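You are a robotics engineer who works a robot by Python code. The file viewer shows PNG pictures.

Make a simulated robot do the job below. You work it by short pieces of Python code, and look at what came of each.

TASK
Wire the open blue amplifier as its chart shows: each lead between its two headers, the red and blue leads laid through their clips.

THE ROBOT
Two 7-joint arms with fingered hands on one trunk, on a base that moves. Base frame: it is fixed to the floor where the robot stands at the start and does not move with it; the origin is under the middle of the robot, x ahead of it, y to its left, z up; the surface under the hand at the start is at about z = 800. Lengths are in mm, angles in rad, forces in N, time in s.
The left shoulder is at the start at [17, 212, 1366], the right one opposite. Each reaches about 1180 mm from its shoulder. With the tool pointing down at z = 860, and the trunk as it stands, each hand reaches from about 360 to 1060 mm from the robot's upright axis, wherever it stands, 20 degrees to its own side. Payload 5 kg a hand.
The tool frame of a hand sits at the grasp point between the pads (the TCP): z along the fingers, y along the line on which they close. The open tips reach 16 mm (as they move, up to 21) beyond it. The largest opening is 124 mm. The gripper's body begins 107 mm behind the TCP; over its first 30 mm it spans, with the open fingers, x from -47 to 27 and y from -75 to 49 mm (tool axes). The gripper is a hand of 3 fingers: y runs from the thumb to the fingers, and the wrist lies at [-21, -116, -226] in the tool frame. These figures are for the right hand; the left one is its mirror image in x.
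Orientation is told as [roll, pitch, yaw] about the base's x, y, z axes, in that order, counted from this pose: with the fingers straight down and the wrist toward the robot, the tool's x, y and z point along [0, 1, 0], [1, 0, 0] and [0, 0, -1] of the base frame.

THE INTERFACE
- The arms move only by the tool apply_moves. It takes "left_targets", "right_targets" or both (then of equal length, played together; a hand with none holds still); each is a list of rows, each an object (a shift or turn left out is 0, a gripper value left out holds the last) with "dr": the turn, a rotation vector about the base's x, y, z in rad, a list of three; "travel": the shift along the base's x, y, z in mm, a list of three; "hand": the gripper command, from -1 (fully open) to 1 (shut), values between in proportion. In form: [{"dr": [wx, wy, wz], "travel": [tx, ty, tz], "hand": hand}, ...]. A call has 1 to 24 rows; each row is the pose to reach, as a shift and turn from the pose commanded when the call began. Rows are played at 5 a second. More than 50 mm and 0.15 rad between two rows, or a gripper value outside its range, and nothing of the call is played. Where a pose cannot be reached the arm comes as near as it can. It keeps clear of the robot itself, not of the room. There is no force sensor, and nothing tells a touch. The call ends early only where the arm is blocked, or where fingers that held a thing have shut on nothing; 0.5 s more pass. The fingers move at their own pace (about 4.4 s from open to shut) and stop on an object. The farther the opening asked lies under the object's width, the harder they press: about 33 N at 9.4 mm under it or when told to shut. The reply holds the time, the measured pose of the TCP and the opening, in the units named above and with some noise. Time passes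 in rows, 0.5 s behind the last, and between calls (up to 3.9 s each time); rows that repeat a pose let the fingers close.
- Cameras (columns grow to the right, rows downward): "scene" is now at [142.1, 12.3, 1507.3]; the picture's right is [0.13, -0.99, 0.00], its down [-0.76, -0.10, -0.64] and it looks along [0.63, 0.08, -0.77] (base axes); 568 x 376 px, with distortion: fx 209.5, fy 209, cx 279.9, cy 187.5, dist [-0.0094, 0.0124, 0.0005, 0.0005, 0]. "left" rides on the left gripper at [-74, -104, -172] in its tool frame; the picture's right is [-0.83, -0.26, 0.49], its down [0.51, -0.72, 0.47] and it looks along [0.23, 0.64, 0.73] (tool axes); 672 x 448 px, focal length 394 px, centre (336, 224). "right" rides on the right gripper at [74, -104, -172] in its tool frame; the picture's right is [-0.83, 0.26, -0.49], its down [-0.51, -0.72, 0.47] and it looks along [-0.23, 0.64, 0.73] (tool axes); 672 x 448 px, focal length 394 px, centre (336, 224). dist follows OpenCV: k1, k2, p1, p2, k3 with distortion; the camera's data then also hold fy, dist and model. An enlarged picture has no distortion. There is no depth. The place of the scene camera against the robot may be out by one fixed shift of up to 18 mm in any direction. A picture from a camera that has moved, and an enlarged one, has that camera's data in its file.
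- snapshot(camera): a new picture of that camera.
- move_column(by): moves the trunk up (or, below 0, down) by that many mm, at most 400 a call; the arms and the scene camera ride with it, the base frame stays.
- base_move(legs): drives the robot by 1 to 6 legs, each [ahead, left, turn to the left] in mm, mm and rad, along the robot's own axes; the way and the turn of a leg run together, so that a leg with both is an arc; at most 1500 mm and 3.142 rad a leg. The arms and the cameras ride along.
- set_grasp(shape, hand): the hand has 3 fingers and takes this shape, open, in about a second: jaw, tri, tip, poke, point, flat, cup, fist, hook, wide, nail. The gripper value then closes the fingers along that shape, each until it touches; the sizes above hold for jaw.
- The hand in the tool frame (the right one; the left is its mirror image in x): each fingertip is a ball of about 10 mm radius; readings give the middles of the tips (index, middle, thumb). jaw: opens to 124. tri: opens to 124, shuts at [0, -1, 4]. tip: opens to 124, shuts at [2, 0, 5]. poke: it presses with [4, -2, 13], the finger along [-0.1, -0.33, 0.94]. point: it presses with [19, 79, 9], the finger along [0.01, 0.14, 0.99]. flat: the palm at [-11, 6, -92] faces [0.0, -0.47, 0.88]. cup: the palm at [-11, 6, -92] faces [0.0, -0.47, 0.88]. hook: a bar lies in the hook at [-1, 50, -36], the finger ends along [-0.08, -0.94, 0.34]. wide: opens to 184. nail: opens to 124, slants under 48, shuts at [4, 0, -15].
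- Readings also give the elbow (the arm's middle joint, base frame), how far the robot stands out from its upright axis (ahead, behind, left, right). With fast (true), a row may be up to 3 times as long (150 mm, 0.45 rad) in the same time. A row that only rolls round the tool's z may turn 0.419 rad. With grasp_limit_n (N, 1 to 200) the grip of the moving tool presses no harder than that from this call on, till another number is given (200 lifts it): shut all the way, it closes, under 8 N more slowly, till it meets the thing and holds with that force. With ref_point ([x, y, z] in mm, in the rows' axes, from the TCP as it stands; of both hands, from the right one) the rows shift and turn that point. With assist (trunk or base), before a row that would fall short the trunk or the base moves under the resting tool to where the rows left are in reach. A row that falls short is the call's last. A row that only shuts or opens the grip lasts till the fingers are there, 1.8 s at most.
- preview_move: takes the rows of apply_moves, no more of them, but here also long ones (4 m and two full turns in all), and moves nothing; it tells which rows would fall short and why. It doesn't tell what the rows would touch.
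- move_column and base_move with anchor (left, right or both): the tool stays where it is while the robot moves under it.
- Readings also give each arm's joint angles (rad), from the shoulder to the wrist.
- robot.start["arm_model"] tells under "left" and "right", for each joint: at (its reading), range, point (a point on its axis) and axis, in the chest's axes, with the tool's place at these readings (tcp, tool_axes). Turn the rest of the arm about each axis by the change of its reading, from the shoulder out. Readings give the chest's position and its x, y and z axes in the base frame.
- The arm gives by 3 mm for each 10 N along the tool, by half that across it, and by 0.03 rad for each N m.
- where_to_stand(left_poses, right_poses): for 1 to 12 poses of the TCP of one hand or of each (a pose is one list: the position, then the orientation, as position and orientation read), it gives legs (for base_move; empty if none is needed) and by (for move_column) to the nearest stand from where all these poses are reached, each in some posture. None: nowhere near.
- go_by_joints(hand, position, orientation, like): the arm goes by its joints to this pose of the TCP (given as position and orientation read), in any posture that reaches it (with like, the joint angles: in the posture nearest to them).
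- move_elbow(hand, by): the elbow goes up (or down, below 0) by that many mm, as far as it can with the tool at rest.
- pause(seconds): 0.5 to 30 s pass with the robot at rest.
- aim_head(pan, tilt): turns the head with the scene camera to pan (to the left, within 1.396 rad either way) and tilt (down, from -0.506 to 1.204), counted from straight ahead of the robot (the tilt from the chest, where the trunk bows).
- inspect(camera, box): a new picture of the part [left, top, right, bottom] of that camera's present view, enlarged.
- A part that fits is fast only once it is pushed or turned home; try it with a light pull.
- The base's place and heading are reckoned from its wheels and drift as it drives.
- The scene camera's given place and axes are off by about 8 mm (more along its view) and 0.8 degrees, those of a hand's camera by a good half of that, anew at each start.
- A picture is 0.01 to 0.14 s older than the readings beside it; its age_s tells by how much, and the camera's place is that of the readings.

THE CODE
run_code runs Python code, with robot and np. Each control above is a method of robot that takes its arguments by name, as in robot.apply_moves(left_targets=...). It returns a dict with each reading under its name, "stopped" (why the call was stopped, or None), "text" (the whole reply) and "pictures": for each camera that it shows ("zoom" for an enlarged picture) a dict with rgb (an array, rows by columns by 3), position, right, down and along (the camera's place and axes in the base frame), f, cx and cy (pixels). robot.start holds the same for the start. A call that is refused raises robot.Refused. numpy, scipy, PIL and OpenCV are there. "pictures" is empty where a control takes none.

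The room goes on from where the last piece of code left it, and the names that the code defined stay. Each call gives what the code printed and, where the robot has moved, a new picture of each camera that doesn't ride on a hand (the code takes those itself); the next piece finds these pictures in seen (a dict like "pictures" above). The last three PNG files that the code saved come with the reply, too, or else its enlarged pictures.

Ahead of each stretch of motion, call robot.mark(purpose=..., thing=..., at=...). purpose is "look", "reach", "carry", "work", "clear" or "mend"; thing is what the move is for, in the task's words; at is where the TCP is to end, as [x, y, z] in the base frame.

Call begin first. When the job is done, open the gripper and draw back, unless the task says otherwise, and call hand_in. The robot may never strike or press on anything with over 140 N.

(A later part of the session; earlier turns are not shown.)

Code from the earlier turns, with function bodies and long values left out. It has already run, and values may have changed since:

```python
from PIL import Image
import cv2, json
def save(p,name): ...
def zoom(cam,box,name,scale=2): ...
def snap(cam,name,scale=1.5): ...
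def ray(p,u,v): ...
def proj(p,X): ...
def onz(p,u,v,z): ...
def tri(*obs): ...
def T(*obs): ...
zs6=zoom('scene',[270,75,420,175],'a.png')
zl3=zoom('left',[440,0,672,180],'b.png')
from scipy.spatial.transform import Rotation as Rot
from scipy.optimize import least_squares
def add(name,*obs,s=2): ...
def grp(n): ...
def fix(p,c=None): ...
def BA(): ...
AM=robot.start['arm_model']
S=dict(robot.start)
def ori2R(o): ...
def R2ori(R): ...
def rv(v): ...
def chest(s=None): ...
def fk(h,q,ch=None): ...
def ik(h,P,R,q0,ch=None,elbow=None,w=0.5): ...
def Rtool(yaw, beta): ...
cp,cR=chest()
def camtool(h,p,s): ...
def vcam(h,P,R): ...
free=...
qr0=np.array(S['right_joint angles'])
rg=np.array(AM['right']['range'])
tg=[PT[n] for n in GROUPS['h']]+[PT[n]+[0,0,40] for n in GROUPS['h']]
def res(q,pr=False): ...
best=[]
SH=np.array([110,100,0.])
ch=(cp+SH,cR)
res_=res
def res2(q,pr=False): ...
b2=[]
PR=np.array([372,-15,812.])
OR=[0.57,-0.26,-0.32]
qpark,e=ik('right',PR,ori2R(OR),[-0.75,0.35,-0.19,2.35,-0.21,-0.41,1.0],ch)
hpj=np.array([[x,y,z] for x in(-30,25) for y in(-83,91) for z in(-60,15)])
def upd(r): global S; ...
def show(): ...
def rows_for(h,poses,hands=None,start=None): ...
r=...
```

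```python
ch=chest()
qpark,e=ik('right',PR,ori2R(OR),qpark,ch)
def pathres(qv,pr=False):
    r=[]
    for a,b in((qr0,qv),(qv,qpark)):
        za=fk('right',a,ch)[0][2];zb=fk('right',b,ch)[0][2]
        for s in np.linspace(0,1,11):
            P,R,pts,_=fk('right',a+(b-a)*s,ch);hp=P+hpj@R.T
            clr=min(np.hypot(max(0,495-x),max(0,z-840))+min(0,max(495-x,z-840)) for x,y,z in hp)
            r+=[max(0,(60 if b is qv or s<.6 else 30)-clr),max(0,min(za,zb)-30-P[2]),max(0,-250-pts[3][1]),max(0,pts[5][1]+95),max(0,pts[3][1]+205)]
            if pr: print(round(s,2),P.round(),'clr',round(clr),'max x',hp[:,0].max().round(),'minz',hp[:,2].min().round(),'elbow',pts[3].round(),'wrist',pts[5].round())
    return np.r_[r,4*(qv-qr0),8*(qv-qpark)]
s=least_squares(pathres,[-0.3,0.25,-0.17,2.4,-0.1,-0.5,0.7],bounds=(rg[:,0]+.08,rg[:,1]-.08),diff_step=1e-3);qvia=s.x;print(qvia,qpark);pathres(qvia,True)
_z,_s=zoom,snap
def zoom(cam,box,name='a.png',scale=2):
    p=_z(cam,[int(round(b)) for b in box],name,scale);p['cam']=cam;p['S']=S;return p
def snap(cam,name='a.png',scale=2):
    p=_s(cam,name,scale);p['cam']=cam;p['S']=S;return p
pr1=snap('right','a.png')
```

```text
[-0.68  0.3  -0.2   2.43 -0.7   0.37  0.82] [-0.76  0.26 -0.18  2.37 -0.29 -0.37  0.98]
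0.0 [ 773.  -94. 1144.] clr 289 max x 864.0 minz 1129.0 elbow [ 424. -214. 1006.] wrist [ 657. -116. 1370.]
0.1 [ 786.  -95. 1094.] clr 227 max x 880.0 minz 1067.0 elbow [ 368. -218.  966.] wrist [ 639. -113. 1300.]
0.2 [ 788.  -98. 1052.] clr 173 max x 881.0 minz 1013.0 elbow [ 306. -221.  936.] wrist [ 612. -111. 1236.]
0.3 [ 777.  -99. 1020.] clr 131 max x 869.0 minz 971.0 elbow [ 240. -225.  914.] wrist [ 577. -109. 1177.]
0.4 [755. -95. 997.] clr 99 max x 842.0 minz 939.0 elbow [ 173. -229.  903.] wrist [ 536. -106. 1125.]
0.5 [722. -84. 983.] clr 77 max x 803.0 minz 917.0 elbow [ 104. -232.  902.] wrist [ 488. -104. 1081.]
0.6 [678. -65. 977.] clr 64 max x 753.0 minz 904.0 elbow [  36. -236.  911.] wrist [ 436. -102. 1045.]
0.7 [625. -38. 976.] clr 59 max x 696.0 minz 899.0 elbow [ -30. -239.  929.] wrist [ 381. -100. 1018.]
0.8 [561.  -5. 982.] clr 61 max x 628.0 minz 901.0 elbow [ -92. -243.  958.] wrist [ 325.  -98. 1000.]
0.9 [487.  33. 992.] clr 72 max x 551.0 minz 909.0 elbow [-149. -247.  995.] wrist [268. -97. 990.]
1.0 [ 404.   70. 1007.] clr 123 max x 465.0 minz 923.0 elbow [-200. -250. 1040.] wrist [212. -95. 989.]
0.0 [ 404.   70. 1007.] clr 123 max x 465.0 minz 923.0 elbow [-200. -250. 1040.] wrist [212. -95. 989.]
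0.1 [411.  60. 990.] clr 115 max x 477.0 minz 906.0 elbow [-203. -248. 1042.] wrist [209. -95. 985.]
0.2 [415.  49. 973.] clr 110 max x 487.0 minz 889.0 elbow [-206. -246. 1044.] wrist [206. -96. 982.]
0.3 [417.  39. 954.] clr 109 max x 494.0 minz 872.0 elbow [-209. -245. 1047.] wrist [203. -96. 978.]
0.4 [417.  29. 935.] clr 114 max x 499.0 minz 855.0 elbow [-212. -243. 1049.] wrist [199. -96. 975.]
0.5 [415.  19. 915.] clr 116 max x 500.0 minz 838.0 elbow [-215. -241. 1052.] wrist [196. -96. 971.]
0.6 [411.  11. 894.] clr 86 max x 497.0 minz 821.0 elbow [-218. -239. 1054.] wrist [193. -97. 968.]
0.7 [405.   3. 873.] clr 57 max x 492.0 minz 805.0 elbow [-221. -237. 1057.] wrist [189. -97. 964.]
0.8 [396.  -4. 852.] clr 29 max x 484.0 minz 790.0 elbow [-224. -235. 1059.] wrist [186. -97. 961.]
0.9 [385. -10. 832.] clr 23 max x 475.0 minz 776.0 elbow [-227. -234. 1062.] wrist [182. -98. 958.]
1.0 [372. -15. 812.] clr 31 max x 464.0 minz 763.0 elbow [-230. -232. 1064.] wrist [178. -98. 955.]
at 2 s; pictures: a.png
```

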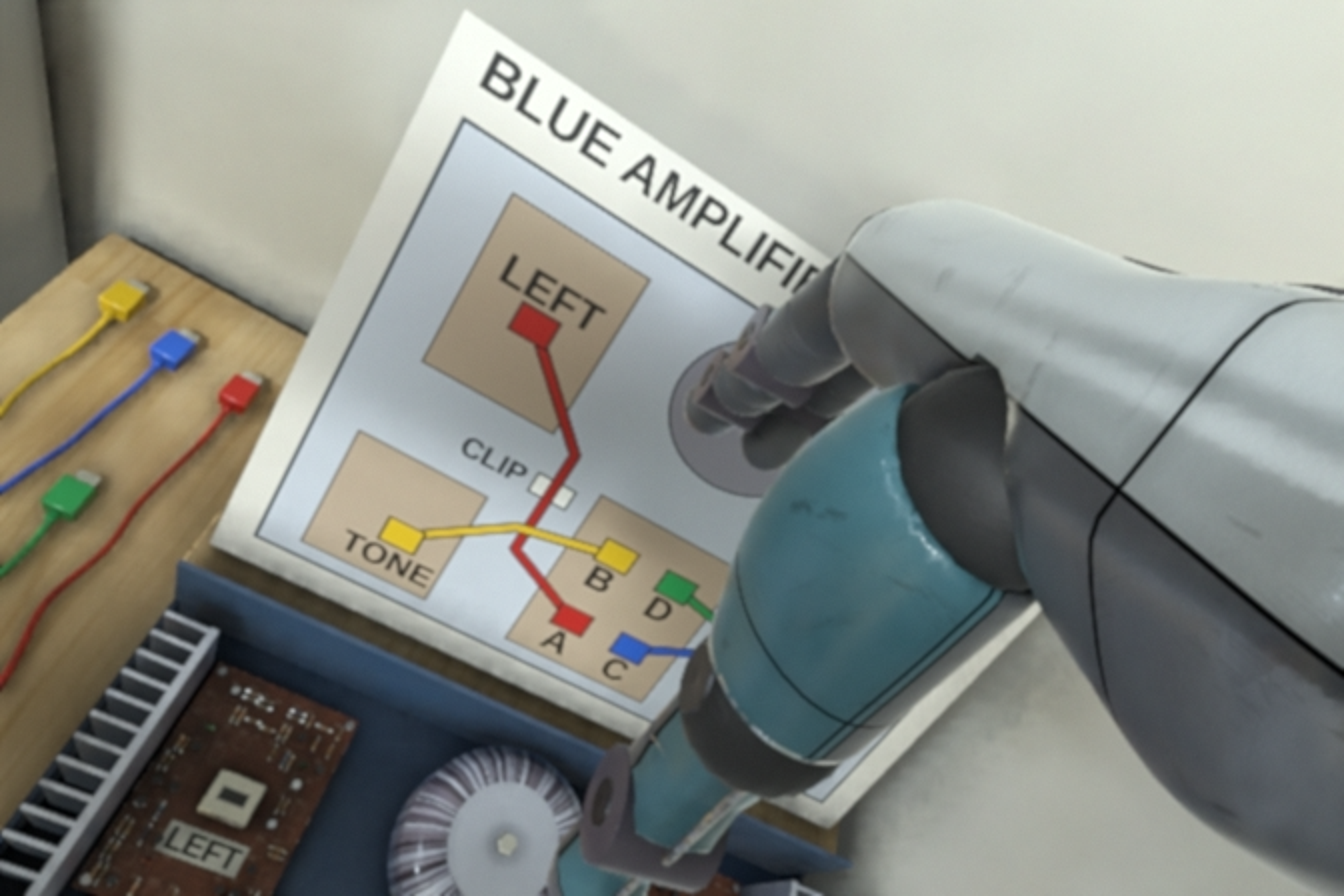

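```python
print('chart top-left',tri((fix(pr1),465/2,10/2),(fix(zs6),208/2,94/2)),'chart bottom-left',tri((fix(pr1),211/2,541/2),(fix(zl3),836/2,328/2)))
print('riser',onz(fix(zl3),436/2,226/2,804),onz(fix(zl3),862/2,555/2,804))
PR=np.array([364,-15,812.]);qpark,e=ik('right',PR,ori2R(OR),qpark,ch)
Pv,Rv,_,_=fk('right',qvia,ch)
robot.mark(purpose='clear',thing='right arm out of the way of the amplifier',at=PR.tolist())
r=upd(robot.go_by_joints(hand='right',position=Pv.tolist(),orientation=R2ori(Rv).tolist(),like=qvia.tolist()))
print(S['stopped'],S['right_position'],S['right_joint angles'],S['right_elbow'])
if S['stopped'] is None and np.abs(np.array(S['right_joint angles'])-qvia).max()<0.15:
    r=upd(robot.go_by_joints(hand='right',position=PR.tolist(),orientation=OR,like=qpark.tolist()))
print(r['text'])
pr2=snap('right','a.png')
```

```text
chart top-left (array([ 973.28,   66.74, 1131.21]), [0.3, 0.3]) chart bottom-left (array([832.67,  65.2 , 872.53]), [0.1, 0.1])
riser [1028.18   75.31  804.  ] [822.91  68.53 804.  ]
stopped (right hand): the arm was blocked; the commanded pose is now the measured one [771.9, -180.0, 1069.2] [0.428, 0.473, -0.239, 2.229, -0.154, -1.447, 0.742] [265.0, -325.8, 957.4]
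t: 4.6
left_position: [679.5, 454.5, 1096.5]
left_orientation: [0.0, 0.002, 0.004]
left_width: 123.7
left_shape: jaw
left_fingertips: [[-8.6, 71.2, 3.7], [15.8, 70.3, 5.1], [-0.6, -72.1, 2.0]]
left_joint angles: [0.513, 1.002, -0.171, 2.224, 0.831, -1.536, 0.625]
left_elbow: [241.9, 711.7, 1131.0]
right_position: [771.9, -180.0, 1069.2]
right_orientation: [0.052, -0.473, -0.386]
right_width: 123.7
right_shape: jaw
right_fingertips: [[9.1, 71.9, 3.9], [-16.0, 71.3, 5.4], [0.3, -71.9, 1.9]]
right_joint angles: [0.428, 0.473, -0.239, 2.229, -0.154, -1.447, 0.742]
right_elbow: [265.0, -325.8, 957.4]
trunk travel left (down, up): [-549.0, 14.0]
robot x, y, heading: [106.0, 97.1, 0.003]
stands out: [744.0, 260.0, 709.0, 508.0]
chest position: [103.4, 98.1, 1370.0]
chest axes: [[0.984, 0.0031, -0.1781], [-0.0031, 1.0, -0.0001], [0.1781, 0.0006, 0.984]]
head pan, tilt: [0.129, 0.878]
stopped (right hand): the arm was blocked; the commanded pose is now the measured one
at 5 s; pictures: scene, a.png
```

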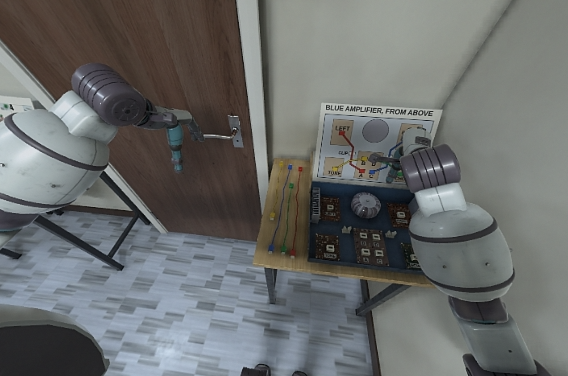

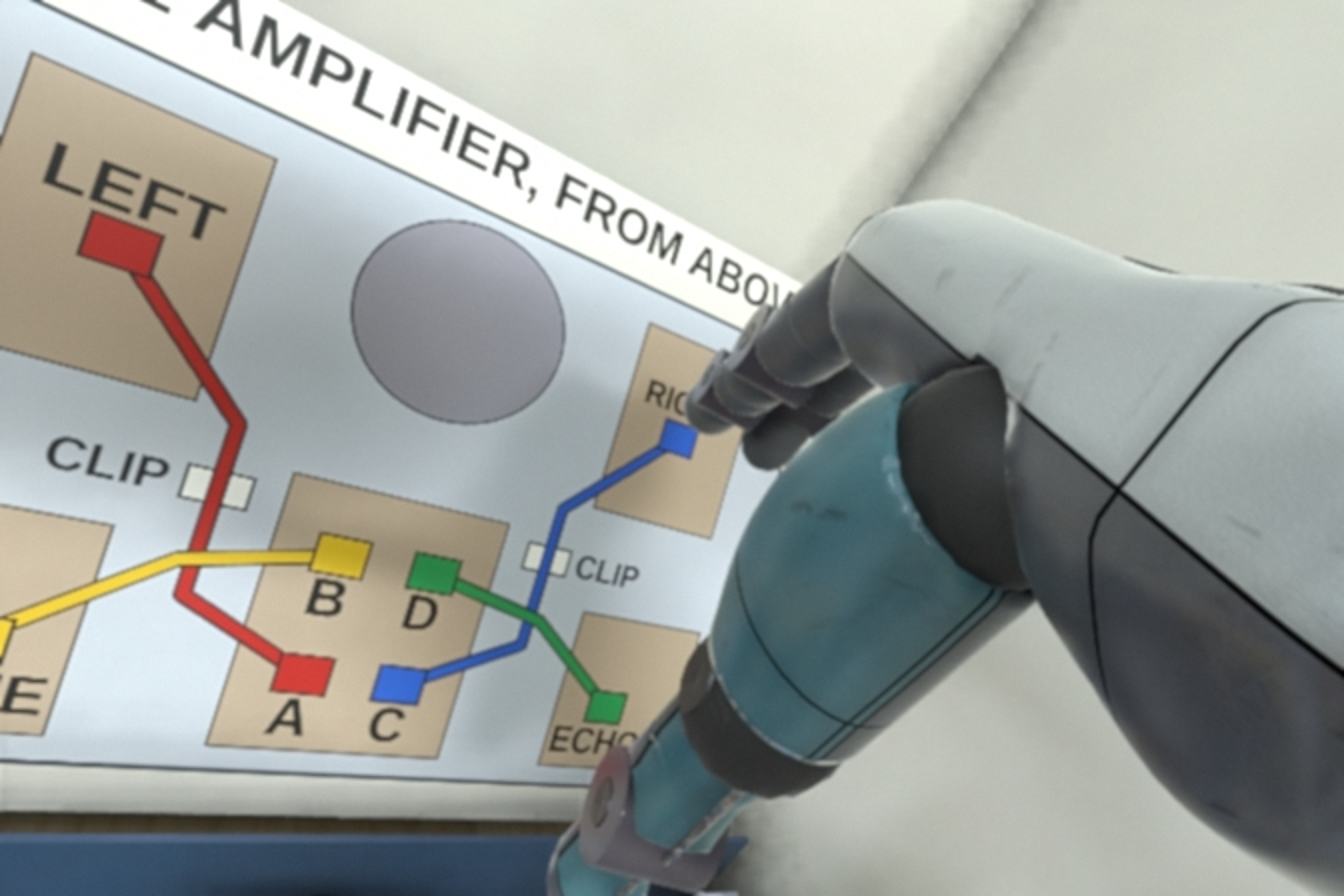

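```python
qn=np.array(S['right_joint angles']);ch=chest()
for k in (1,2,2.25,2.5,3,4): print(k,(qr0+(qn-qr0)*k),fk('right',qr0+(qn-qr0)*k)[0])
P,R,pts,_=fk('right',qn);print(pts.round())
q=qn.copy()
for y in(-300,-270,-240,-210,-180):
    q,e=ik('right',P,R,q,elbow=np.array([265,y,935]),w=0.01);print(q,fk('right',q)[2][3])
poses=[fk('right',qr0+(qvia-qr0)*s)[:2] for s in np.linspace(0.4,1,7)]+[fk('right',qvia+(qpark-qvia)*s)[:2] for s in (0.33,0.66,1)]
print(robot.preview_move(right_targets=rows_for('right',poses))['text'])
```

```text
1 [ 0.43  0.47 -0.24  2.23 -0.15 -1.45  0.74] [ 772.42 -181.04 1070.46]
2 [ 0.06  0.72 -0.33  2.39 -0.55 -0.9   1.23] [ 687.52 -131.95 1057.58]
2.25 [-0.03  0.78 -0.35  2.43 -0.65 -0.76  1.35] [ 648.68  -97.43 1052.26]
2.5 [-0.13  0.84 -0.38  2.47 -0.75 -0.62  1.47] [ 600.62  -58.55 1044.89]
3 [-0.31  0.97 -0.42  2.55 -0.94 -0.35  1.71] [ 475.17   18.87 1028.2 ]
4 [-0.68  1.22 -0.52  2.71 -1.34  0.2   2.2 ] [ 143.84   89.91 1040.92]
[[ 123.  -30. 1366.]
 [ 124. -114. 1366.]
 [ 155. -179. 1243.]
 [ 264. -324.  959.]
 [ 381. -269. 1027.]
 [ 570. -134. 1217.]
 [ 617. -151. 1193.]]
[ 0.41  0.41 -0.19  2.23 -0.17 -1.44  0.67] [ 260.67 -296.04  944.47]
[ 0.4   0.35 -0.15  2.23 -0.19 -1.42  0.61] [ 258.25 -271.06  933.76]
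[ 0.39  0.29 -0.11  2.23 -0.21 -1.41  0.54] [ 256.32 -243.87  924.22]
[ 0.39  0.22 -0.07  2.23 -0.23 -1.39  0.47] [ 255.01 -214.71  916.27]
[ 0.38  0.15 -0.03  2.23 -0.24 -1.38  0.4 ] [ 254.42 -183.92  910.27]
every row is in reach
right fingertips at the last pose, as now bent (base frame): [[432.0, -28.0, 832.0], [430.0, -49.0, 818.0], [299.0, 7.0, 793.0]]
at 5 s; pictures: scene
```

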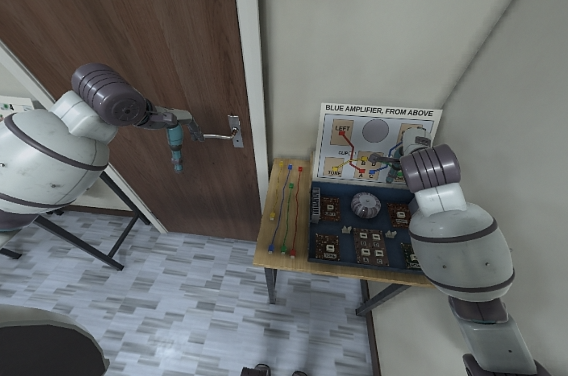

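```python
robot.mark(purpose='mend',thing='right elbow off the wall',at=S['right_position'])
r=upd(robot.move_elbow(hand='right',by=-42))
def showr(): print(S['stopped'],S['right_position'],S['right_orientation'],S['right_joint angles'],S['right_elbow'],S['stands out'])
showr()
qn=np.array(S['right_joint angles'])
PR=np.array([368,-75,815.]);OR=[0.57,-0.26,-0.22]
qpark,e=ik('right',PR,ori2R(OR),qpark,elbow=np.array([-230,-225,1060]),w=0.01);res_(qpark,True)
def pathres(qv,pr=False):
    r=[]
    for a,b in((qn,qv),(qv,qpark)):
        for s in np.linspace(0,1,11):
            P,R,pts,_=fk('right',a+(b-a)*s,ch);hp=P+hpj@R.T
            clr=min(np.hypot(max(0,495-x),max(0,z-840))+min(0,max(495-x,z-840)) for x,y,z in hp)
            r+=[max(0,(65 if b is qv or s<.6 else 35)-clr),max(0,-225-pts[3][1]),max(0,pts[5][1]+150)*(s>.6 or a is qv),max(0,pts[3][1]+205)]
            if pr: print(round(s,2),P.round(),'clr',round(clr),'max x',hp[:,0].max().round(),'minz',hp[:,2].min().round(),'elbow',pts[3].round(),'wrist',pts[5].round())
    return np.r_[r,4*(qv-qn),14*(qv-qpark)]
s=least_squares(pathres,qvia,bounds=(rg[:,0]+.06,rg[:,1]-.06),diff_step=1e-3);qvia=s.x;print(qvia,qpark);_=pathres(qvia,True)
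```

```text
None [772.0, -179.8, 1069.2] [0.053, -0.471, -0.386] [0.389, 0.26, -0.096, 2.229, -0.211, -1.405, 0.51] [255.2, -233.8, 919.4] [744.0, 260.0, 709.0, 405.0]
[-0.79  0.23  0.06  2.36  0.61 -0.37  0.15] P [368. -76. 815.] [ 0.57 -0.26 -0.22] elbow [-241. -225. 1075.] wrist [ 184. -178.  958.] cam [216. -74. 969.] [(408, 136), (400, 116), (454, 138), (441, 117), (304, 85), (510, 93), (578, 143), (283, 131)] [143.75 158.17]
[-0.89  0.18  0.05  2.45  0.93  0.48  0.42] [-0.79  0.23  0.06  2.36  0.61 -0.37  0.15]
0.0 [ 772. -182. 1070.] clr 178 max x 863.0 minz 1018.0 elbow [ 256. -233.  921.] wrist [ 570. -135. 1217.]
0.1 [ 754. -144. 1031.] clr 135 max x 844.0 minz 975.0 elbow [ 198. -230.  907.] wrist [ 542. -138. 1171.]
0.2 [ 727. -108. 1001.] clr 101 max x 814.0 minz 941.0 elbow [ 138. -227.  901.] wrist [ 508. -140. 1128.]
0.3 [692. -78. 983.] clr 77 max x 776.0 minz 917.0 elbow [  79. -224.  902.] wrist [ 471. -142. 1091.]
0.4 [653. -56. 975.] clr 65 max x 738.0 minz 905.0 elbow [  19. -222.  911.] wrist [ 430. -145. 1059.]
0.5 [612. -45. 976.] clr 63 max x 696.0 minz 903.0 elbow [ -38. -219.  927.] wrist [ 386. -147. 1033.]
0.6 [571. -46. 984.] clr 70 max x 653.0 minz 910.0 elbow [ -93. -216.  951.] wrist [ 340. -150. 1012.]
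0.7 [531. -60. 996.] clr 84 max x 608.0 minz 923.0 elbow [-145. -213.  982.] wrist [ 293. -152.  998.]
0.8 [ 490.  -87. 1010.] clr 108 max x 561.0 minz 940.0 elbow [-193. -210. 1019.] wrist [ 246. -155.  990.]
0.9 [ 449. -123. 1022.] clr 138 max x 510.0 minz 957.0 elbow [-235. -207. 1062.] wrist [ 199. -157.  987.]
1.0 [ 404. -168. 1033.] clr 171 max x 453.0 minz 973.0 elbow [-271. -204. 1110.] wrist [ 153. -159.  991.]
0.0 [ 404. -168. 1033.] clr 171 max x 453.0 minz 973.0 elbow [-271. -204. 1110.] wrist [ 153. -159.  991.]
0.1 [ 409. -152. 1014.] clr 156 max x 464.0 minz 952.0 elbow [-269. -207. 1106.] wrist [ 156. -161.  987.]
0.2 [ 412. -137.  994.] clr 145 max x 472.0 minz 930.0 elbow [-266. -209. 1103.] wrist [ 159. -163.  984.]
0.3 [ 412. -123.  972.] clr 138 max x 479.0 minz 908.0 elbow [-263. -211. 1099.] wrist [ 162. -165.  980.]
0.4 [ 411. -110.  951.] clr 119 max x 484.0 minz 886.0 elbow [-260. -213. 1096.] wrist [ 165. -166.  977.]
0.5 [ 408. -100.  928.] clr 96 max x 486.0 minz 864.0 elbow [-257. -215. 1092.] wrist [ 168. -168.  974.]
0.6 [404. -91. 905.] clr 72 max x 485.0 minz 842.0 elbow [-254. -217. 1089.] wrist [ 171. -170.  970.]
0.7 [397. -84. 882.] clr 49 max x 483.0 minz 822.0 elbow [-250. -219. 1085.] wrist [ 174. -172.  967.]
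0.8 [389. -79. 860.] clr 30 max x 477.0 minz 802.0 elbow [-247. -221. 1082.] wrist [ 177. -174.  964.]
0.9 [379. -76. 837.] clr 28 max x 470.0 minz 783.0 elbow [-244. -223. 1078.] wrist [ 180. -176.  961.]
1.0 [368. -76. 815.] clr 35 max x 460.0 minz 766.0 elbow [-241. -225. 1075.] wrist [ 184. -178.  958.]
at 6 s; pictures: scene
```

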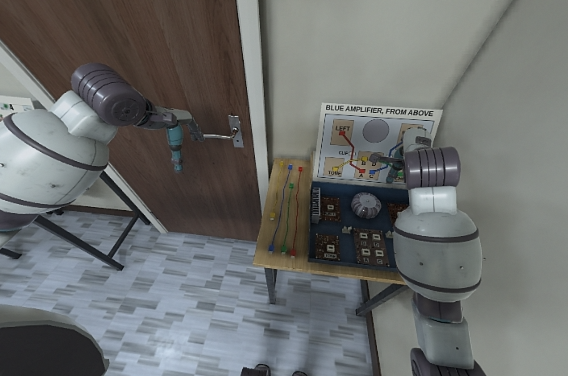

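```python
robot.mark(purpose='look',thing='room behind the right elbow',at=S['right_position'])
r=upd(robot.aim_head(pan=-1.396,tilt=0.95))
p=snap('scene','a.png')
im=cv2.resize(p['rgb'],None,fx=2,fy=2)
for X in ([-350,-220,1075],[-350,-220,900],[-350,-300,1075],[-350,-410,0],[-350,-220,0]):
    u=proj(fix(p),X)*2;cv2.circle(im,tuple(int(a) for a in u),5,(255,0,0),2)
Image.fromarray(im).save('a.png')
```

```text
at 8 s; pictures: scene, a.png
```

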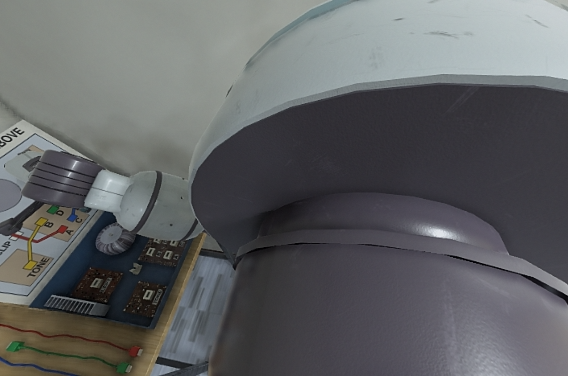

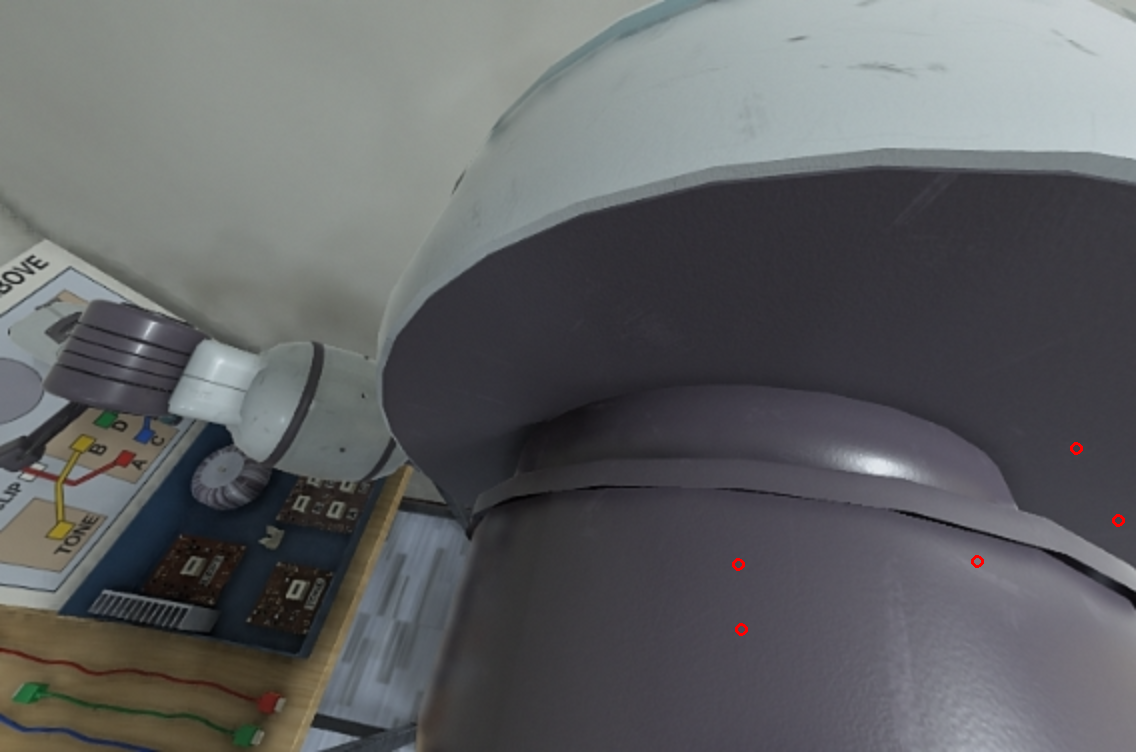

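```python
robot.mark(purpose='look',thing='amplifier and leads',at=S['right_position'])
r=upd(robot.aim_head(pan=-0.25,tilt=0.92))
ch=chest();qn=np.array(S['right_joint angles'])
PR=np.array([405,-135,800.]);OR=[0.57,-0.28,-0.08]
qpark,e=ik('right',PR,ori2R(OR),qpark,elbow=np.array([-190,-225,1020]),w=0.01);res_(qpark,True)
hps=np.array([[x,y,z] for x in(-30,25) for y,z in((-25,15),(25,15),(55,-50),(-65,-60),(50,-130))])
def pathres(qv,pr=False):
    r=[]
    for a,b in((qn,qv),(qv,qpark)):
        for s in np.linspace(0,1,11):
            P,R,pts,_=fk('right',a+(b-a)*s,ch);hp=P+(hpj if b is qv and s<.5 else hps)@R.T
            clr=min(np.hypot(max(0,495-x),max(0,z-840))+min(0,max(495-x,z-840)) for x,y,z in hp)
            r+=[max(0,(65 if b is qv or s<.4 else 35)-clr),max(0,-225-pts[3][1]),max(0,pts[5][1]+150)*(s>.6 or a is qv),max(0,pts[3][1]+205),max(0,-190-pts[3][0])]
            if pr: print(round(s,2),P.round(),'clr',round(clr),'max x',hp[:,0].max().round(),'minz',hp[:,2].min().round(),'elbow',pts[3].round(),'wrist',pts[5].round())
    return np.r_[r,4*(qv-qn),14*(qv-qpark)]
s=least_squares(pathres,np.clip(qvia,rg[:,0]+.07,rg[:,1]-.07),bounds=(rg[:,0]+.06,rg[:,1]-.06),diff_step=1e-3);qvia=s.x;print(qvia,qpark);_=pathres(qvia,True)
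```

```text
[-0.66  0.21  0.26  2.24  1.17 -0.6  -0.36] P [ 405. -135.  800.] [ 0.57 -0.28 -0.08] elbow [-198. -222. 1028.] wrist [ 234. -261.  939.] cam [ 251. -154.  950.] [(372, 136), (377, 115), (424, 141), (422, 119), (292, 81), (518, 99), (573, 155), (239, 124)] [ 96.1  143.56]
[-0.46  0.19  0.06  2.45  1.34 -0.88 -0.18] [-0.66  0.21  0.26  2.24  1.17 -0.6  -0.36]
0.0 [ 772. -181. 1069.] clr 177 max x 863.0 minz 1017.0 elbow [ 255. -233.  921.] wrist [ 570. -134. 1217.]
0.1 [ 747. -145. 1028.] clr 139 max x 839.0 minz 979.0 elbow [ 217. -230.  911.] wrist [ 550. -137. 1188.]
0.2 [ 716. -110.  994.] clr 108 max x 808.0 minz 948.0 elbow [ 179. -227.  904.] wrist [ 528. -140. 1162.]
0.3 [680. -76. 968.] clr 82 max x 773.0 minz 922.0 elbow [ 140. -225.  900.] wrist [ 504. -143. 1138.]
0.4 [641. -44. 950.] clr 64 max x 737.0 minz 904.0 elbow [ 100. -222.  900.] wrist [ 479. -146. 1117.]
0.5 [601. -15. 941.] clr 69 max x 651.0 minz 909.0 elbow [  61. -219.  903.] wrist [ 452. -149. 1097.]
0.6 [562.  10. 939.] clr 65 max x 615.0 minz 905.0 elbow [  22. -216.  909.] wrist [ 425. -152. 1081.]
0.7 [523.  30. 945.] clr 68 max x 579.0 minz 908.0 elbow [ -17. -213.  919.] wrist [ 397. -155. 1066.]
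0.8 [487.  45. 956.] clr 80 max x 544.0 minz 918.0 elbow [ -54. -210.  932.] wrist [ 368. -157. 1055.]
0.9 [454.  55. 972.] clr 106 max x 513.0 minz 933.0 elbow [ -91. -207.  948.] wrist [ 339. -160. 1045.]
1.0 [425.  59. 992.] clr 135 max x 484.0 minz 952.0 elbow [-126. -205.  967.] wrist [ 309. -163. 1039.]
0.0 [425.  59. 992.] clr 135 max x 484.0 minz 952.0 elbow [-126. -205.  967.] wrist [ 309. -163. 1039.]
0.1 [430.  43. 972.] clr 114 max x 486.0 minz 931.0 elbow [-133. -206.  972.] wrist [ 305. -171. 1028.]
0.2 [432.  26. 951.] clr 93 max x 486.0 minz 911.0 elbow [-141. -208.  978.] wrist [ 299. -180. 1017.]
0.3 [434.   9. 931.] clr 73 max x 486.0 minz 891.0 elbow [-149. -210.  984.] wrist [ 293. -190. 1006.]
0.4 [434. -10. 911.] clr 55 max x 484.0 minz 872.0 elbow [-156. -212.  990.] wrist [ 287. -199.  995.]
0.5 [432. -29. 891.] clr 40 max x 481.0 minz 853.0 elbow [-164. -213.  996.] wrist [ 279. -209.  985.]
0.6 [430. -49. 872.] clr 33 max x 476.0 minz 834.0 elbow [-171. -215. 1002.] wrist [ 271. -219.  975.]
0.7 [425. -69. 853.] clr 37 max x 471.0 minz 816.0 elbow [-178. -217. 1008.] wrist [ 263. -229.  965.]
0.8 [420. -91. 834.] clr 43 max x 464.0 minz 798.0 elbow [-185. -219. 1015.] wrist [ 254. -240.  956.]
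0.9 [ 413. -113.  817.] clr 42 max x 456.0 minz 781.0 elbow [-192. -220. 1021.] wrist [ 244. -251.  948.]
1.0 [ 405. -135.  800.] clr 49 max x 446.0 minz 765.0 elbow [-198. -222. 1028.] wrist [ 234. -261.  939.]
at 10 s; pictures: scene
```

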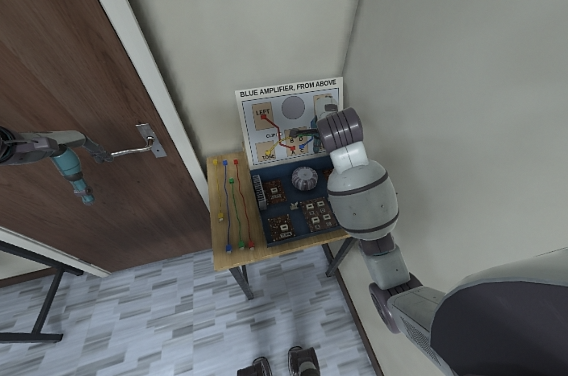

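```python
def meas(h='left',s=None):
    s=s or S
    return np.array(s[h+'_position'],float),ori2R(s[h+'_orientation'])
CMD={h:meas(h) for h in('left','right')}
def play(h,poses,hands=None,**kw):
    rows=rows_for(h,poses,hands,start=CMD[h])
    r=upd(robot.apply_moves(**{h+'_targets':rows},**kw))
    CMD[h]=(np.array(poses[-1][0],float),poses[-1][1]) if r['stopped'] is None else meas(h)
    if r['stopped']: print('STOPPED',r['text'])
    return r
def resample(dense,step=45,ang=0.135):
    c=[0]
    for (a,Ra),(b,Rb) in zip(dense[:-1],dense[1:]):
        c.append(c[-1]+max(np.linalg.norm(b-a)/step,Rot.from_matrix(Rb@Ra.T).magnitude()/ang,1e-9))
    n=max(1,int(np.ceil(c[-1])));out=[]
    for k in range(1,n+1):
        x=c[-1]*k/n;i=min(max(np.searchsorted(c,x)-1,0),len(dense)-2);s=(x-c[i])/(c[i+1]-c[i])
        (a,Ra),(b,Rb)=dense[i],dense[i+1]
        out.append((a+(b-a)*s,rv(Rot.from_matrix(Rb@Ra.T).as_rotvec()*s)@Ra))
    return out
def orth(R): return Rot.from_matrix(R).as_matrix()
qs=[qn+(qvia-qn)*s for s in np.linspace(0,0.8,17)]
a=qs[-1];b=qvia+(qpark-qvia)*0.5
qs+=[(1-s)**2*a+2*s*(1-s)*qvia+s*s*b for s in np.linspace(0,1,10)[1:]]+[b+(qpark-b)*s for s in np.linspace(0,1,6)[1:]]
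dense=[CMD['right']]+[(fk('right',q)[0],orth(fk('right',q)[1])) for q in qs[1:]]
rp=resample(dense);print(len(rp))
print(robot.preview_move(right_targets=rows_for('right',rp,start=CMD['right']))['text'])
robot.mark(purpose='clear',thing='right arm out of the way of the amplifier',at=PR.tolist())
i=0
for n in (2,3,3,4,4,8):
    if i>=len(rp): break
    seg=rp[i:i+n];play('right',seg,[0.8]*len(seg));i+=len(seg);showr()
    if S['stopped'] or S['right_elbow'][1]<-265: break
print(i)
```

```text
16
every row is in reach
right fingertips at the last pose, as now bent (base frame): [[474.0, -131.0, 821.0], [477.0, -152.0, 807.0], [337.0, -129.0, 779.0]]
None [732.0, -128.7, 1010.2] [0.108, -0.373, -0.186] [0.267, 0.288, -0.096, 2.265, 0.019, -1.326, 0.449] [199.9, -245.6, 908.0] [694.0, 260.0, 709.0, 420.0]
None [647.2, -49.7, 952.9] [0.304, -0.283, 0.059] [0.072, 0.344, -0.094, 2.318, 0.386, -1.161, 0.363] [108.6, -274.5, 912.9] [670.0, 260.0, 709.0, 448.0]
5
at 12 s; pictures: scene
```

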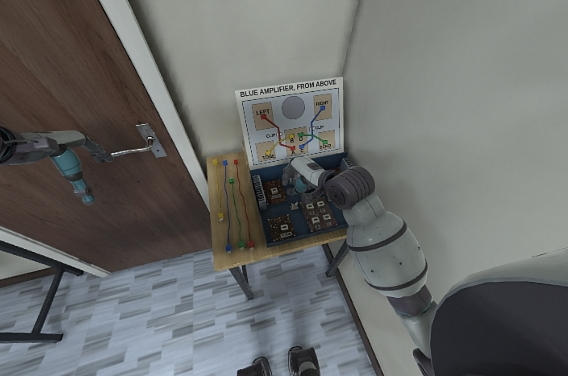

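```python
def jac(h,q,ch=None):
    P,R,pts,ax=fk(h,q,ch)
    return P,R,pts,np.vstack([np.cross(ax,P-pts).T/1000,ax.T])
def track(h,q,poses,ch=None,W=None,sub=2):
    q=np.array(q,float);out=[];rg=np.array(AM[h]['range']);W=np.ones(7) if W is None else W
    for Pt,Rt in poses:
        for k in range(sub+2):
            P,R,pts,J=jac(h,q,ch)
            e=np.r_[(Pt-P)/1000,Rot.from_matrix(Rt@R.T).as_rotvec()]/max(1,sub-k)
            dq=W*(np.linalg.pinv(J*W)@e)
            bad=(q+dq<rg[:,0])|(q+dq>rg[:,1])
            if bad.any():
                W2=W*(~bad);dq=W2*(np.linalg.pinv(J*W2,1e-3)@e)
            q=np.clip(q+np.clip(dq,-.3,.3),rg[:,0],rg[:,1])
        out.append(q.copy())
    return out
for q in track('right',qn,rp): print(q,fk('right',q)[2][3].round())
```

```text
[ 0.33  0.28 -0.1   2.25 -0.09 -1.37  0.48] [ 228. -240.  915.]
[ 0.27  0.29 -0.1   2.26  0.02 -1.33  0.46] [ 201. -247.  912.]
[ 0.2   0.31 -0.1   2.28  0.14 -1.28  0.43] [ 172. -255.  911.]
[ 0.14  0.33 -0.1   2.3   0.26 -1.22  0.4 ] [ 142. -264.  911.]
[ 0.07  0.35 -0.1   2.32  0.38 -1.15  0.37] [ 112. -273.  914.]
[-0.    0.37 -0.1   2.34  0.5  -1.08  0.34] [  80. -284.  920.]
[-0.08  0.4  -0.1   2.36  0.63 -0.99  0.3 ] [  47. -294.  929.]
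[-0.16  0.42 -0.1   2.38  0.77 -0.89  0.25] [  13. -306.  942.]
[-0.25  0.45 -0.1   2.4   0.92 -0.78  0.19] [ -21. -320.  959.]
[-0.35  0.49 -0.1   2.42  1.09 -0.65  0.1 ] [ -58. -336.  982.]
[-0.48  0.52 -0.06  2.4   1.22 -0.5  -0.02] [-103. -349. 1016.]
[-0.55  0.51 -0.02  2.37  1.22 -0.45 -0.05] [-126. -348. 1032.]
[-0.6   0.5   0.02  2.34  1.18 -0.42 -0.07] [-143. -344. 1042.]
[-0.64  0.48  0.06  2.31  1.13 -0.4  -0.08] [-158. -338. 1051.]
[-0.67  0.47  0.1   2.28  1.09 -0.38 -0.09] [-172. -333. 1060.]
[-0.71  0.45  0.13  2.24  1.05 -0.36 -0.11] [-185. -326. 1068.]
at 12 s; pictures: none, as the robot has not moved
```

```python
ch=chest();qn=np.array(S['right_joint angles']);Pn,Rn=CMD['right'];on=R2ori(Rn)
def mk(x,n=10):
    c=np.array([np.r_[Pn,on*300],x[:6],x[6:12],x[12:]]);out=[]
    for s in np.linspace(0,1,n+1)[1:]:
        v=np.array([(1-s)**3,3*s*(1-s)**2,3*s*s*(1-s),s**3])@c;out.append((v[:3],ori2R(v[3:]/300)))
    return out,c
def rr(x,pr=False):
    ps,c=mk(x);qs=track('right',qn,ps,ch);r=[]
    for i,(q,(Pt,Rt)) in enumerate(zip(qs,ps)):
        P,R,pts,_=fk('right',q,ch);hp=P+hps@R.T
        clr=min(np.hypot(max(0,495-x),max(0,z-840))+min(0,max(495-x,z-840)) for x,y,z in hp)
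        r+=[max(0,(60 if i<5 else 38)-clr),2*max(0,-280-pts[3][1]),max(0,-200-pts[3][0]),max(0,-270-pts[5][1]),500*max(0,q[3]-2.45),np.linalg.norm(P-Pt)]
        if pr: print(P.round(),R2ori(R),round(clr),q,pts[3].round(),pts[5].round())
    cam=vcam('right',P,R)
    for t in tg:
        u=proj(cam,t);r.append(0.5*max(0,15-cv2.pointPolygonTest(free,(float(u[0]),float(u[1])),True)))
    r+=[0.5*max(0,950-cam['position'][2]),0.5*max(0,cam['position'][1]+120),0.5*max(0,P[0]-415)]
    if pr: print(cam['position'],[proj(cam,t).round() for t in tg[:8]])
    return np.r_[r,0.04*np.diff(c,axis=0).ravel()]
x0=np.r_[500,-40,950,np.array([.4,-.3,-.1])*300,420,-80,900,np.array([.5,-.3,-.2])*300,PR,np.array(OR)*300]
s=least_squares(rr,x0,diff_step=1e-3,max_nfev=40);print(s.cost);_=rr(s.x,True);xs=s.x
```

```text
56.91365809962331
[605. -58. 948.] [ 0.41 -0.27  0.  ] 77 [-0.05  0.35 -0.02  2.37  0.47 -1.1   0.39] [  55. -276.  920.] [ 442. -168. 1109.]
[568. -67. 944.] [ 0.51 -0.25 -0.04] 71 [-0.18  0.35  0.05  2.42  0.56 -1.02  0.4 ] [   2. -279.  933.] [ 404. -188. 1097.]
[535. -75. 940.] [ 0.59 -0.24 -0.09] 66 [-0.29  0.35  0.11  2.44  0.65 -0.94  0.4 ] [ -47. -280.  951.] [ 369. -205. 1083.]
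[506. -83. 934.] [ 0.66 -0.23 -0.13] 60 [-0.4   0.34  0.16  2.45  0.73 -0.84  0.38] [ -90. -280.  971.] [ 338. -218. 1069.]
[482. -90. 926.] [ 0.72 -0.22 -0.17] 60 [-0.49  0.34  0.19  2.45  0.81 -0.75  0.35] [-127. -279.  993.] [ 309. -228. 1052.]
[461. -97. 913.] [ 0.77 -0.21 -0.21] 48 [-0.57  0.33  0.21  2.43  0.88 -0.65  0.31] [-156. -278. 1014.] [ 284. -235. 1033.]
[ 444. -103.  896.] [ 0.81 -0.2  -0.25] 38 [-0.64  0.33  0.2   2.4   0.95 -0.56  0.26] [-178. -278. 1033.] [ 263. -240. 1011.]
[ 431. -109.  873.] [ 0.83 -0.19 -0.3 ] 38 [-0.68  0.34  0.19  2.35  1.   -0.46  0.2 ] [-193. -278. 1047.] [ 244. -241.  984.]
[ 421. -114.  843.] [ 0.85 -0.19 -0.34] 46 [-0.7   0.34  0.15  2.29  1.05 -0.36  0.15] [-200. -279. 1055.] [ 229. -240.  953.]
[ 415. -119.  806.] [ 0.85 -0.18 -0.39] 48 [-0.71  0.35  0.11  2.21  1.09 -0.26  0.1 ] [-200. -280. 1055.] [ 218. -236.  915.]
[ 260.77 -143.76  954.81] [array([333., 143.]), array([328., 121.]), array([384., 129.]), array([373., 108.]), array([233., 118.]), array([450.,  55.]), array([526.,  89.]), array([201., 180.])]
at 12 s; pictures: none, as the robot has not moved
```

```python
ps,_=mk(xs)
robot.mark(purpose='clear',thing='right arm out of the way of the amplifier',at=ps[-1][0].tolist())
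play('right',ps[:5]);showr()
if not S['stopped'] and S['right_elbow'][1]>-292:
    play('right',ps[5:]);showr()
pr3=snap('right','a.png');ps1=snap('scene','b.png');show()
```

```text
None [482.0, -91.9, 925.1] [0.721, -0.217, -0.17] [-0.492, 0.342, 0.19, 2.443, 0.817, -0.749, 0.344] [-128.0, -283.5, 994.1] [670.0, 310.0, 709.0, 461.0]
None [414.9, -120.9, 804.6] [0.859, -0.177, -0.384] [-0.707, 0.368, 0.099, 2.206, 1.122, -0.243, 0.087] [-202.0, -289.0, 1058.6] [670.0, 391.0, 708.0, 477.0]
t 14.8 stopped None | L [679.7, 454.5, 1094.8] [0.0, 0.0, 0.004] w 123.7 q [0.513, 1.002, -0.171, 2.224, 0.831, -1.534, 0.625] elb [241.4, 709.2, 1129.0] chest [104.2, 98.4, 1370.4]
at 15 s; pictures: scene, a.png, b.png
```

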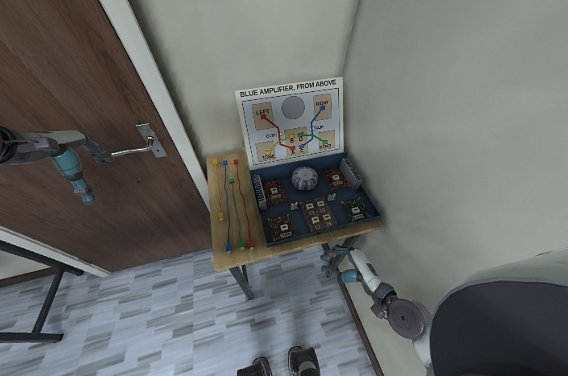

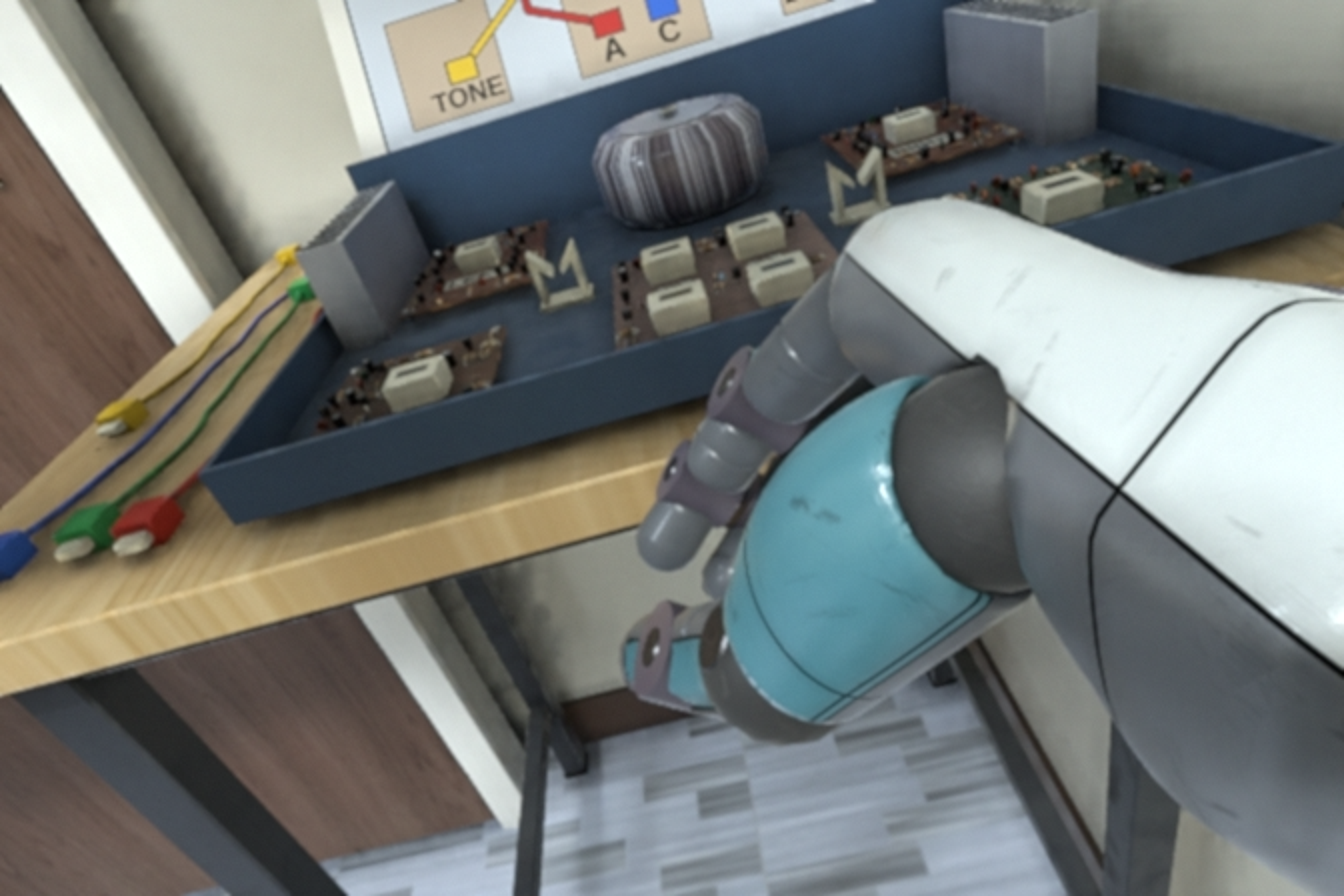

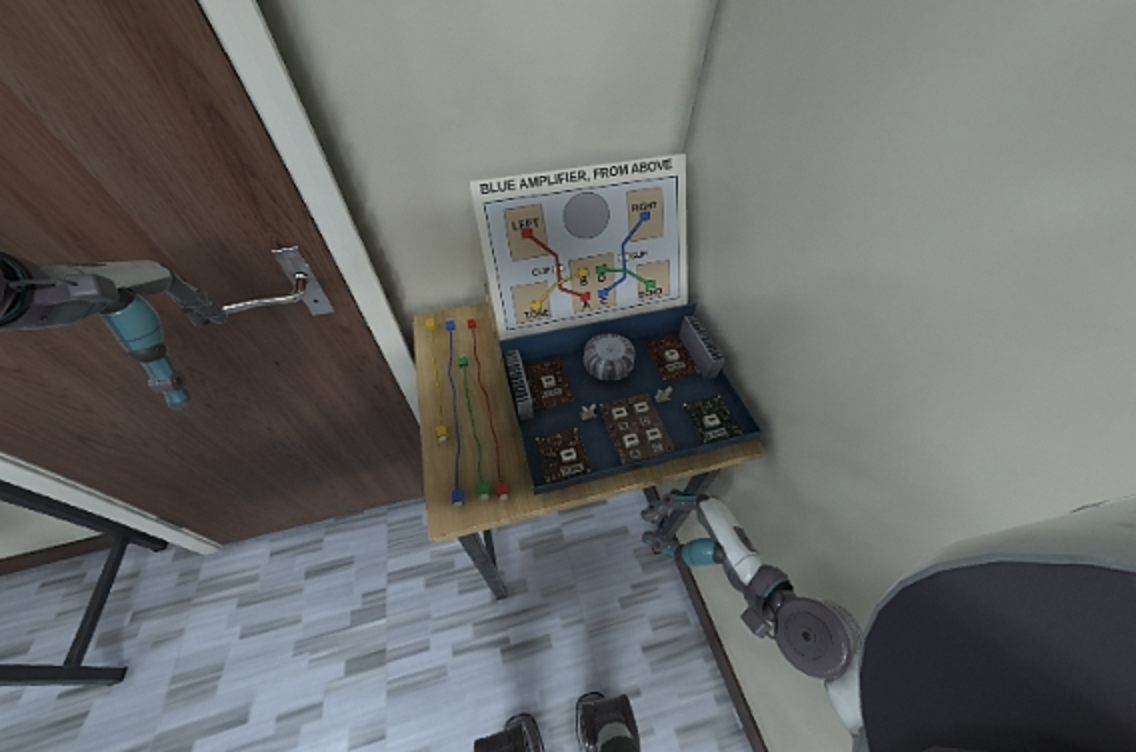

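```python
FULL={'scene':ps1,'right':pr3}
def zat(cam,X,w,name='a.png',scale=2):
    # enlarged picture about the point X, w pixels wide
    p=vcam('left',*meas('left')) if cam=='left' else FULL[cam]
    W,H=(568,376) if cam=='scene' else (672,448)
    u,v=proj(fix(p),X);h=w*H/W
    u=np.clip(u,w/2,W-w/2);v=np.clip(v,h/2,H-h/2)
    return zoom(cam,[u-w/2,v-h/2,u+w/2,v+h/2],name,scale)
a1=zat('right',[610,-125,835],180,'a.png')
a2=zoom('right',[400,30,580,150],'b.png')
a3=zoom('right',[130,85,310,215],'c.png')
```

```text
at 15 s; pictures: a.png, b.png, c.png
```

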